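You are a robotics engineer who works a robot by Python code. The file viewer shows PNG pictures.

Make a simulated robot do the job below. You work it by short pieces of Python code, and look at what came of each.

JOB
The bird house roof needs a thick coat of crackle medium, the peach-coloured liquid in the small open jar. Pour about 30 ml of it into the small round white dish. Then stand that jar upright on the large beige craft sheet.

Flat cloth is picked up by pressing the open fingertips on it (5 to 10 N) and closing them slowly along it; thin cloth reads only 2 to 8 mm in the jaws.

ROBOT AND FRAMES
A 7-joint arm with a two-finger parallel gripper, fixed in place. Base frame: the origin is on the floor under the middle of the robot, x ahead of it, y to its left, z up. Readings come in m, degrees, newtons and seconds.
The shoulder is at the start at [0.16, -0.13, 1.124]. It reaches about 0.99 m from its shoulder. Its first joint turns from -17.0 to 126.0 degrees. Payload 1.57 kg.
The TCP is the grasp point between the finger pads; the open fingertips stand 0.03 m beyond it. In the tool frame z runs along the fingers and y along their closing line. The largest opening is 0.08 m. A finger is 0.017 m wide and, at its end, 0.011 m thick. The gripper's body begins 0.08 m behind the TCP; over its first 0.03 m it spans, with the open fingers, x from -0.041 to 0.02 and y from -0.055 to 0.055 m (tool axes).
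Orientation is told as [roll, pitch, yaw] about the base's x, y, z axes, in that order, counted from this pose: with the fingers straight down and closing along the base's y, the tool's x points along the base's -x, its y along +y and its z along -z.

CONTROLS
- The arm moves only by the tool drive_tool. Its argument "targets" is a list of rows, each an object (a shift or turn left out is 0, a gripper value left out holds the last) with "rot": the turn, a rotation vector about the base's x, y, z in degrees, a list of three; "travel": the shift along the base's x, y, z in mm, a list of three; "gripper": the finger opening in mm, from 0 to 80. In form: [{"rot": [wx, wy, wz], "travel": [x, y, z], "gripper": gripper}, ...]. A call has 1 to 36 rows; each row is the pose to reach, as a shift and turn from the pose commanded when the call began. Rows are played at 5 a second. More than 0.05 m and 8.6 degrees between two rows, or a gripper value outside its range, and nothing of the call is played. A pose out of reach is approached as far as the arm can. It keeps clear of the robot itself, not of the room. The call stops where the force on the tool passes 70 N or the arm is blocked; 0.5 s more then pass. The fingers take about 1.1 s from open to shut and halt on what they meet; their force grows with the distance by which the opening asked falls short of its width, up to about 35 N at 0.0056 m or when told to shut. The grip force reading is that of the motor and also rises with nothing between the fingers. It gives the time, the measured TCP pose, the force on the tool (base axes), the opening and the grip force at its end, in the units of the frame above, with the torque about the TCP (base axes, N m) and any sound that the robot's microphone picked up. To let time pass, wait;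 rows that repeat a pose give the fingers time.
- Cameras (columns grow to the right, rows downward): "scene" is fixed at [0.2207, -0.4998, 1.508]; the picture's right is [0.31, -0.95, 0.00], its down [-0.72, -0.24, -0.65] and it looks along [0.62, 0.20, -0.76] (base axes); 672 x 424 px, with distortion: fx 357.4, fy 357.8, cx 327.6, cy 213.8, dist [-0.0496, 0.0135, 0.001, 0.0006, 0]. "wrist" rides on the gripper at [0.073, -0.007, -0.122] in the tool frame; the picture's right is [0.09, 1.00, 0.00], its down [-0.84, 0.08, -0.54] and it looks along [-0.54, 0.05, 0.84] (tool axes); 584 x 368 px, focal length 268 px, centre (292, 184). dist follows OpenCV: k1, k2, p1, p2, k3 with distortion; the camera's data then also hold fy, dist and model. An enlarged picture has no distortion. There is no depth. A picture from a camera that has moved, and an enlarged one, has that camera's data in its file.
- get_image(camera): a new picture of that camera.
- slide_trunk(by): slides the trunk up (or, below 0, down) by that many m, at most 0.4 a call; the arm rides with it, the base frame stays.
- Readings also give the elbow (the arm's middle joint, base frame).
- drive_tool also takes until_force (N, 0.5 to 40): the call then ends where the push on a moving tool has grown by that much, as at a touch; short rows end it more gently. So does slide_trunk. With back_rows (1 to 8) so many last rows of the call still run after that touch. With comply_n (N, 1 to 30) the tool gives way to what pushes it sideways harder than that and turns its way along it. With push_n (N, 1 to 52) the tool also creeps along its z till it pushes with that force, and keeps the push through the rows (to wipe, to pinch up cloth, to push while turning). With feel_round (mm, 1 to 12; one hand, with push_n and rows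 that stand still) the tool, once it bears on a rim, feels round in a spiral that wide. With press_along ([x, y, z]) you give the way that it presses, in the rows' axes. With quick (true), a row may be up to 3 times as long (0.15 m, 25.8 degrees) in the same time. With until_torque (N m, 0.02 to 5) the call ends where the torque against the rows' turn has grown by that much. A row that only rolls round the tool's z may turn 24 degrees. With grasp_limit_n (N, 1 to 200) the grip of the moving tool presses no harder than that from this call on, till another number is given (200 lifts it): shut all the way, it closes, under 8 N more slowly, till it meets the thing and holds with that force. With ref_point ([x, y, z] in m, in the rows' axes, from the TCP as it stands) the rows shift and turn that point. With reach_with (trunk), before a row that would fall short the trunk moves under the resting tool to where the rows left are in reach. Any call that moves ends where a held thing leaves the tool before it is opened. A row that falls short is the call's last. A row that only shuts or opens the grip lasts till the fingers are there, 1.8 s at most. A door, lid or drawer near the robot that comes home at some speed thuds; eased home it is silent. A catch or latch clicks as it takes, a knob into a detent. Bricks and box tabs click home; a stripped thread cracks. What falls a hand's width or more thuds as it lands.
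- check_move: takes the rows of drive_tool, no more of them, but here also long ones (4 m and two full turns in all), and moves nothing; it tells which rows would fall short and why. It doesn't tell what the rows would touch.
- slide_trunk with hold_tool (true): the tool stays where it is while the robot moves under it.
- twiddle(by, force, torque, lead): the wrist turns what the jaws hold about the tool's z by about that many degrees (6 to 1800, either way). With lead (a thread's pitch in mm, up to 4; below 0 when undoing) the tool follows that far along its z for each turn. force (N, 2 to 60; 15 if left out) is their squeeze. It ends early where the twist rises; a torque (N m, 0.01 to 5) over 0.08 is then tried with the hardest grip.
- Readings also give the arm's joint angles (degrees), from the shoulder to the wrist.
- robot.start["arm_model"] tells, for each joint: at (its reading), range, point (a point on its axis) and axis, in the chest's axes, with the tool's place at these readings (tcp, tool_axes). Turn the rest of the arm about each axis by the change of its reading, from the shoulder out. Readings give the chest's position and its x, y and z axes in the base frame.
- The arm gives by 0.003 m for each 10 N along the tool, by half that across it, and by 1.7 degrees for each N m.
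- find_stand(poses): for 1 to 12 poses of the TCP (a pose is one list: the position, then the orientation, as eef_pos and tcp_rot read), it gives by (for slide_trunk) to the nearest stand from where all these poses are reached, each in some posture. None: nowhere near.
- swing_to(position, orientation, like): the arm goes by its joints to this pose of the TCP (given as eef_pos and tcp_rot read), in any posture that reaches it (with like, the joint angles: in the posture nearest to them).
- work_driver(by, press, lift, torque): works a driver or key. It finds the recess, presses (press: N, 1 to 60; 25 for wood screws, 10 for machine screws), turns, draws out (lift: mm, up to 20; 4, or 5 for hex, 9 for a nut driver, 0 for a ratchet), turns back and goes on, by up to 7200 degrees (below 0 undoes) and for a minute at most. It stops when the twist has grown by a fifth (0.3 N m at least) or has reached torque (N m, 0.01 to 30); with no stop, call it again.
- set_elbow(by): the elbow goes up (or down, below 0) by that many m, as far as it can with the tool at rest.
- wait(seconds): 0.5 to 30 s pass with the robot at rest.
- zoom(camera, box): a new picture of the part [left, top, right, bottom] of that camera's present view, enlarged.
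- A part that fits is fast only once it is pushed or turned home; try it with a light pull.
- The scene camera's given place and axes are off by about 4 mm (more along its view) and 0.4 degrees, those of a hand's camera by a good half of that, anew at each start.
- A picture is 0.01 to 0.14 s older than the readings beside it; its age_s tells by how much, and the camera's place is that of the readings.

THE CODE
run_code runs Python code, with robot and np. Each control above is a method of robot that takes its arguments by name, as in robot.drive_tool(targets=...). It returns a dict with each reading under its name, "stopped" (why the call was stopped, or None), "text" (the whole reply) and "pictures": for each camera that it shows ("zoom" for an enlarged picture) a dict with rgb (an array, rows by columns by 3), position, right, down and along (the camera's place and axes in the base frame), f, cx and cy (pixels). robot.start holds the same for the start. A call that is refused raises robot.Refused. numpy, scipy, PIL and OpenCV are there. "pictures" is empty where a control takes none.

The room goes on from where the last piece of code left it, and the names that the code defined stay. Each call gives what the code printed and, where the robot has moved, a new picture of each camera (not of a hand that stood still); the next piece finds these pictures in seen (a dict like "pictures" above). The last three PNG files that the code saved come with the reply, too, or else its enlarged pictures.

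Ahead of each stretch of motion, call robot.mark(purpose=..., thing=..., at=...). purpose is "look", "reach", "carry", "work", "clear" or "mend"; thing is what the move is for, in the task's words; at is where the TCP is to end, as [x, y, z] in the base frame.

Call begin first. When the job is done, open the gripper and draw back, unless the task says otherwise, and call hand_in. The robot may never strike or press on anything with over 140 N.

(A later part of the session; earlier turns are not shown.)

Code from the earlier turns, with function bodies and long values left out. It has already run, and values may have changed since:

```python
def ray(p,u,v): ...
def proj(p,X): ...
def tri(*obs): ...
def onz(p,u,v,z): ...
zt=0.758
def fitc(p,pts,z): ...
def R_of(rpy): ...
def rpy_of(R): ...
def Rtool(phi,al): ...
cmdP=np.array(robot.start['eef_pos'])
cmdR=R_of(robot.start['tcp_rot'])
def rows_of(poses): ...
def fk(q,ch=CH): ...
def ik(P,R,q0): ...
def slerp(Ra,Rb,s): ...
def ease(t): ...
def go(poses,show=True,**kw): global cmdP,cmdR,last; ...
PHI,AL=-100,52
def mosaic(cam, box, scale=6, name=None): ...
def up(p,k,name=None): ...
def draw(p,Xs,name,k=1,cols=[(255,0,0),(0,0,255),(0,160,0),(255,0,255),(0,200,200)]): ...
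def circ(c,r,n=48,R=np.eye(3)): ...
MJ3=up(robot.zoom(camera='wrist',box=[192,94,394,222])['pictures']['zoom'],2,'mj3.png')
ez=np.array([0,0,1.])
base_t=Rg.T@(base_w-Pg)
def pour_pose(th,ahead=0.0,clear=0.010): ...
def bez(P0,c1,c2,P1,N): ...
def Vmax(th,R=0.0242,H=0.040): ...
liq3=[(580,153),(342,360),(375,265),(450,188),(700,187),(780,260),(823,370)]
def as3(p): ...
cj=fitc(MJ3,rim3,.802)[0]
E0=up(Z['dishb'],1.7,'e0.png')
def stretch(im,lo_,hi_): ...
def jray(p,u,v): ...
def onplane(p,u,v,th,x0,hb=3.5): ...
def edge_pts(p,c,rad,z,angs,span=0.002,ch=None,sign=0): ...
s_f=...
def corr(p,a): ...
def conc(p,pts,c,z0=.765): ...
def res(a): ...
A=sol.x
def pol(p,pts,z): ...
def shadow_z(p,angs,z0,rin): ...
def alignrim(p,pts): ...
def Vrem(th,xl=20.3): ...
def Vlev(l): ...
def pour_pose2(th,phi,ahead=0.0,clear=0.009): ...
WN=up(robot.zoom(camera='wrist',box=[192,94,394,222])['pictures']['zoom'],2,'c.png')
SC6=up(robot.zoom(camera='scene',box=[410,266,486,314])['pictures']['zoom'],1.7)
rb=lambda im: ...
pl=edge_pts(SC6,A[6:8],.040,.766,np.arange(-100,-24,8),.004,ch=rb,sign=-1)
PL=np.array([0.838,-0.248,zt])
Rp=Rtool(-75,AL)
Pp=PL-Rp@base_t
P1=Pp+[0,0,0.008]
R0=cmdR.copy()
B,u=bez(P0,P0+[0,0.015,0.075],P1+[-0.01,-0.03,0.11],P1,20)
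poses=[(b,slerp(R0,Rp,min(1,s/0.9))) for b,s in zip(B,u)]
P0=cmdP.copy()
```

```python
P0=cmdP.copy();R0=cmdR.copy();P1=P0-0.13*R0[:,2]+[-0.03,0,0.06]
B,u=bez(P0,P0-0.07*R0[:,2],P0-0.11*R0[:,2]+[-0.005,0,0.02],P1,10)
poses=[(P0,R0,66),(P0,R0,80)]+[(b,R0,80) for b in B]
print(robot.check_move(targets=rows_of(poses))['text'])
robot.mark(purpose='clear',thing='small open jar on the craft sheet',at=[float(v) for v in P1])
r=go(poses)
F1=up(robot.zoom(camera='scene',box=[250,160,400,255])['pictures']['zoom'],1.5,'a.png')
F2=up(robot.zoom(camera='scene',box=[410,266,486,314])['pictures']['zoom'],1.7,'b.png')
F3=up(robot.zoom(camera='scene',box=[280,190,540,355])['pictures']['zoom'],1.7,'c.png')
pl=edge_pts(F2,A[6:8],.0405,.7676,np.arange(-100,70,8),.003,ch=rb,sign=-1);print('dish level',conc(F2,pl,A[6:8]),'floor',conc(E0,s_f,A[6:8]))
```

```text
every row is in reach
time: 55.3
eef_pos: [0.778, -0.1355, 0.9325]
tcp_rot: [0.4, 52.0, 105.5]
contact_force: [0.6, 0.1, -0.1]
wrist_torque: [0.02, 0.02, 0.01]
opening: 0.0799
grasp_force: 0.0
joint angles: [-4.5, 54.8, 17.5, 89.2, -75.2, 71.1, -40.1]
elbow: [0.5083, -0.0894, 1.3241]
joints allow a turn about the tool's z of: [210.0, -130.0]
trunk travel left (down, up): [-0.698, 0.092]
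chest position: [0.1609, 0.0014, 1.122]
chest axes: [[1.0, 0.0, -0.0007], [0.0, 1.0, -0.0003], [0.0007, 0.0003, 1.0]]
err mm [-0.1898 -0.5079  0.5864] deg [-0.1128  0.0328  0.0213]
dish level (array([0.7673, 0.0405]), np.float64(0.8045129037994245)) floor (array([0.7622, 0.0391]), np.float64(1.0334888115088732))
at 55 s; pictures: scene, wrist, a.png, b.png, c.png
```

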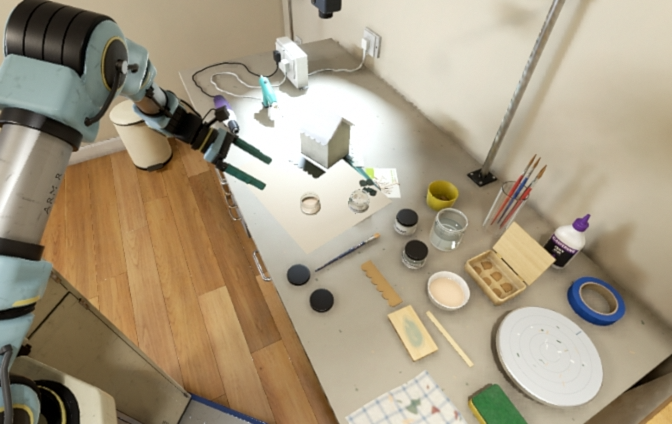

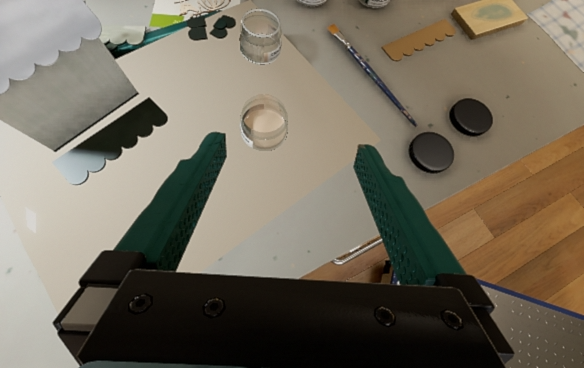

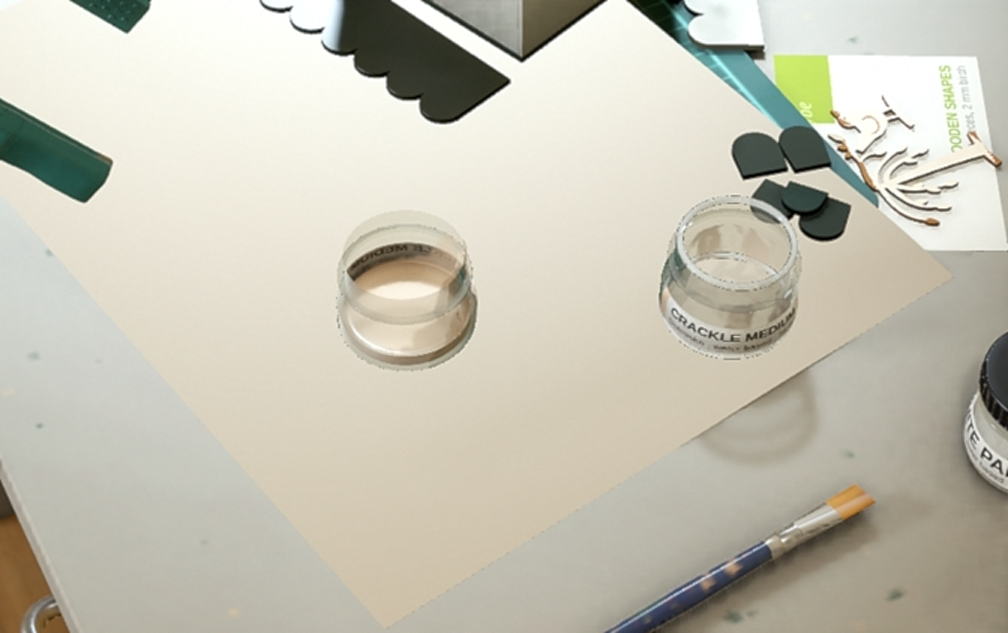

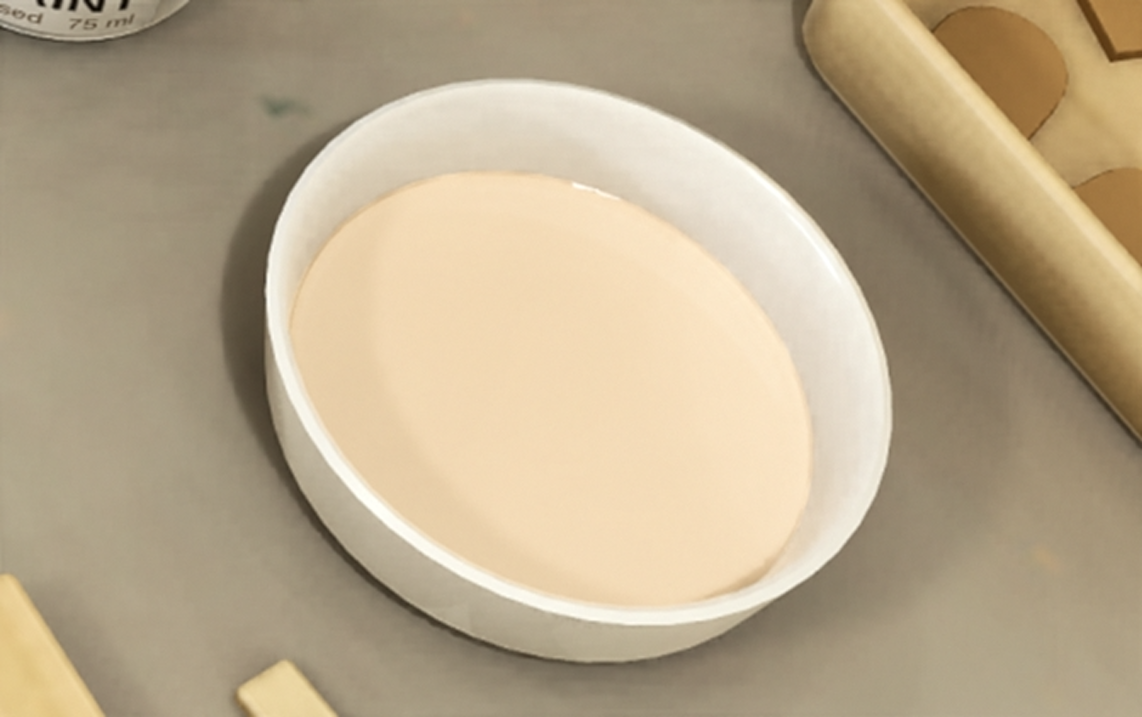

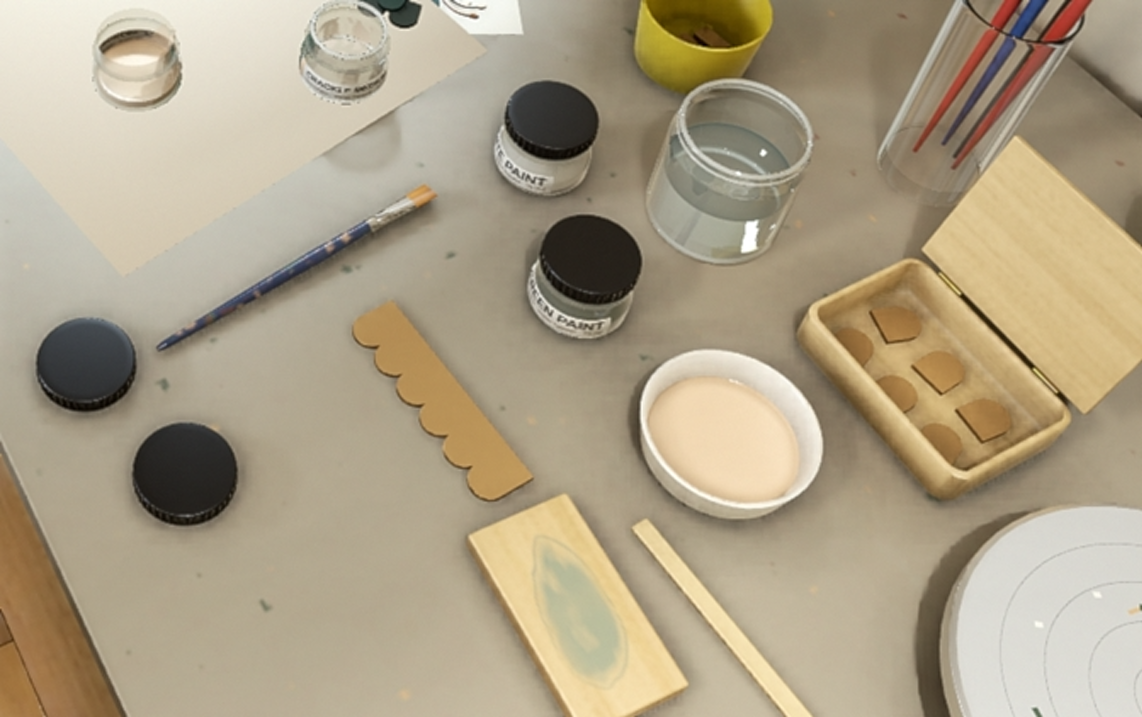

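Request:
hand_in()

```text
Handed in.
```

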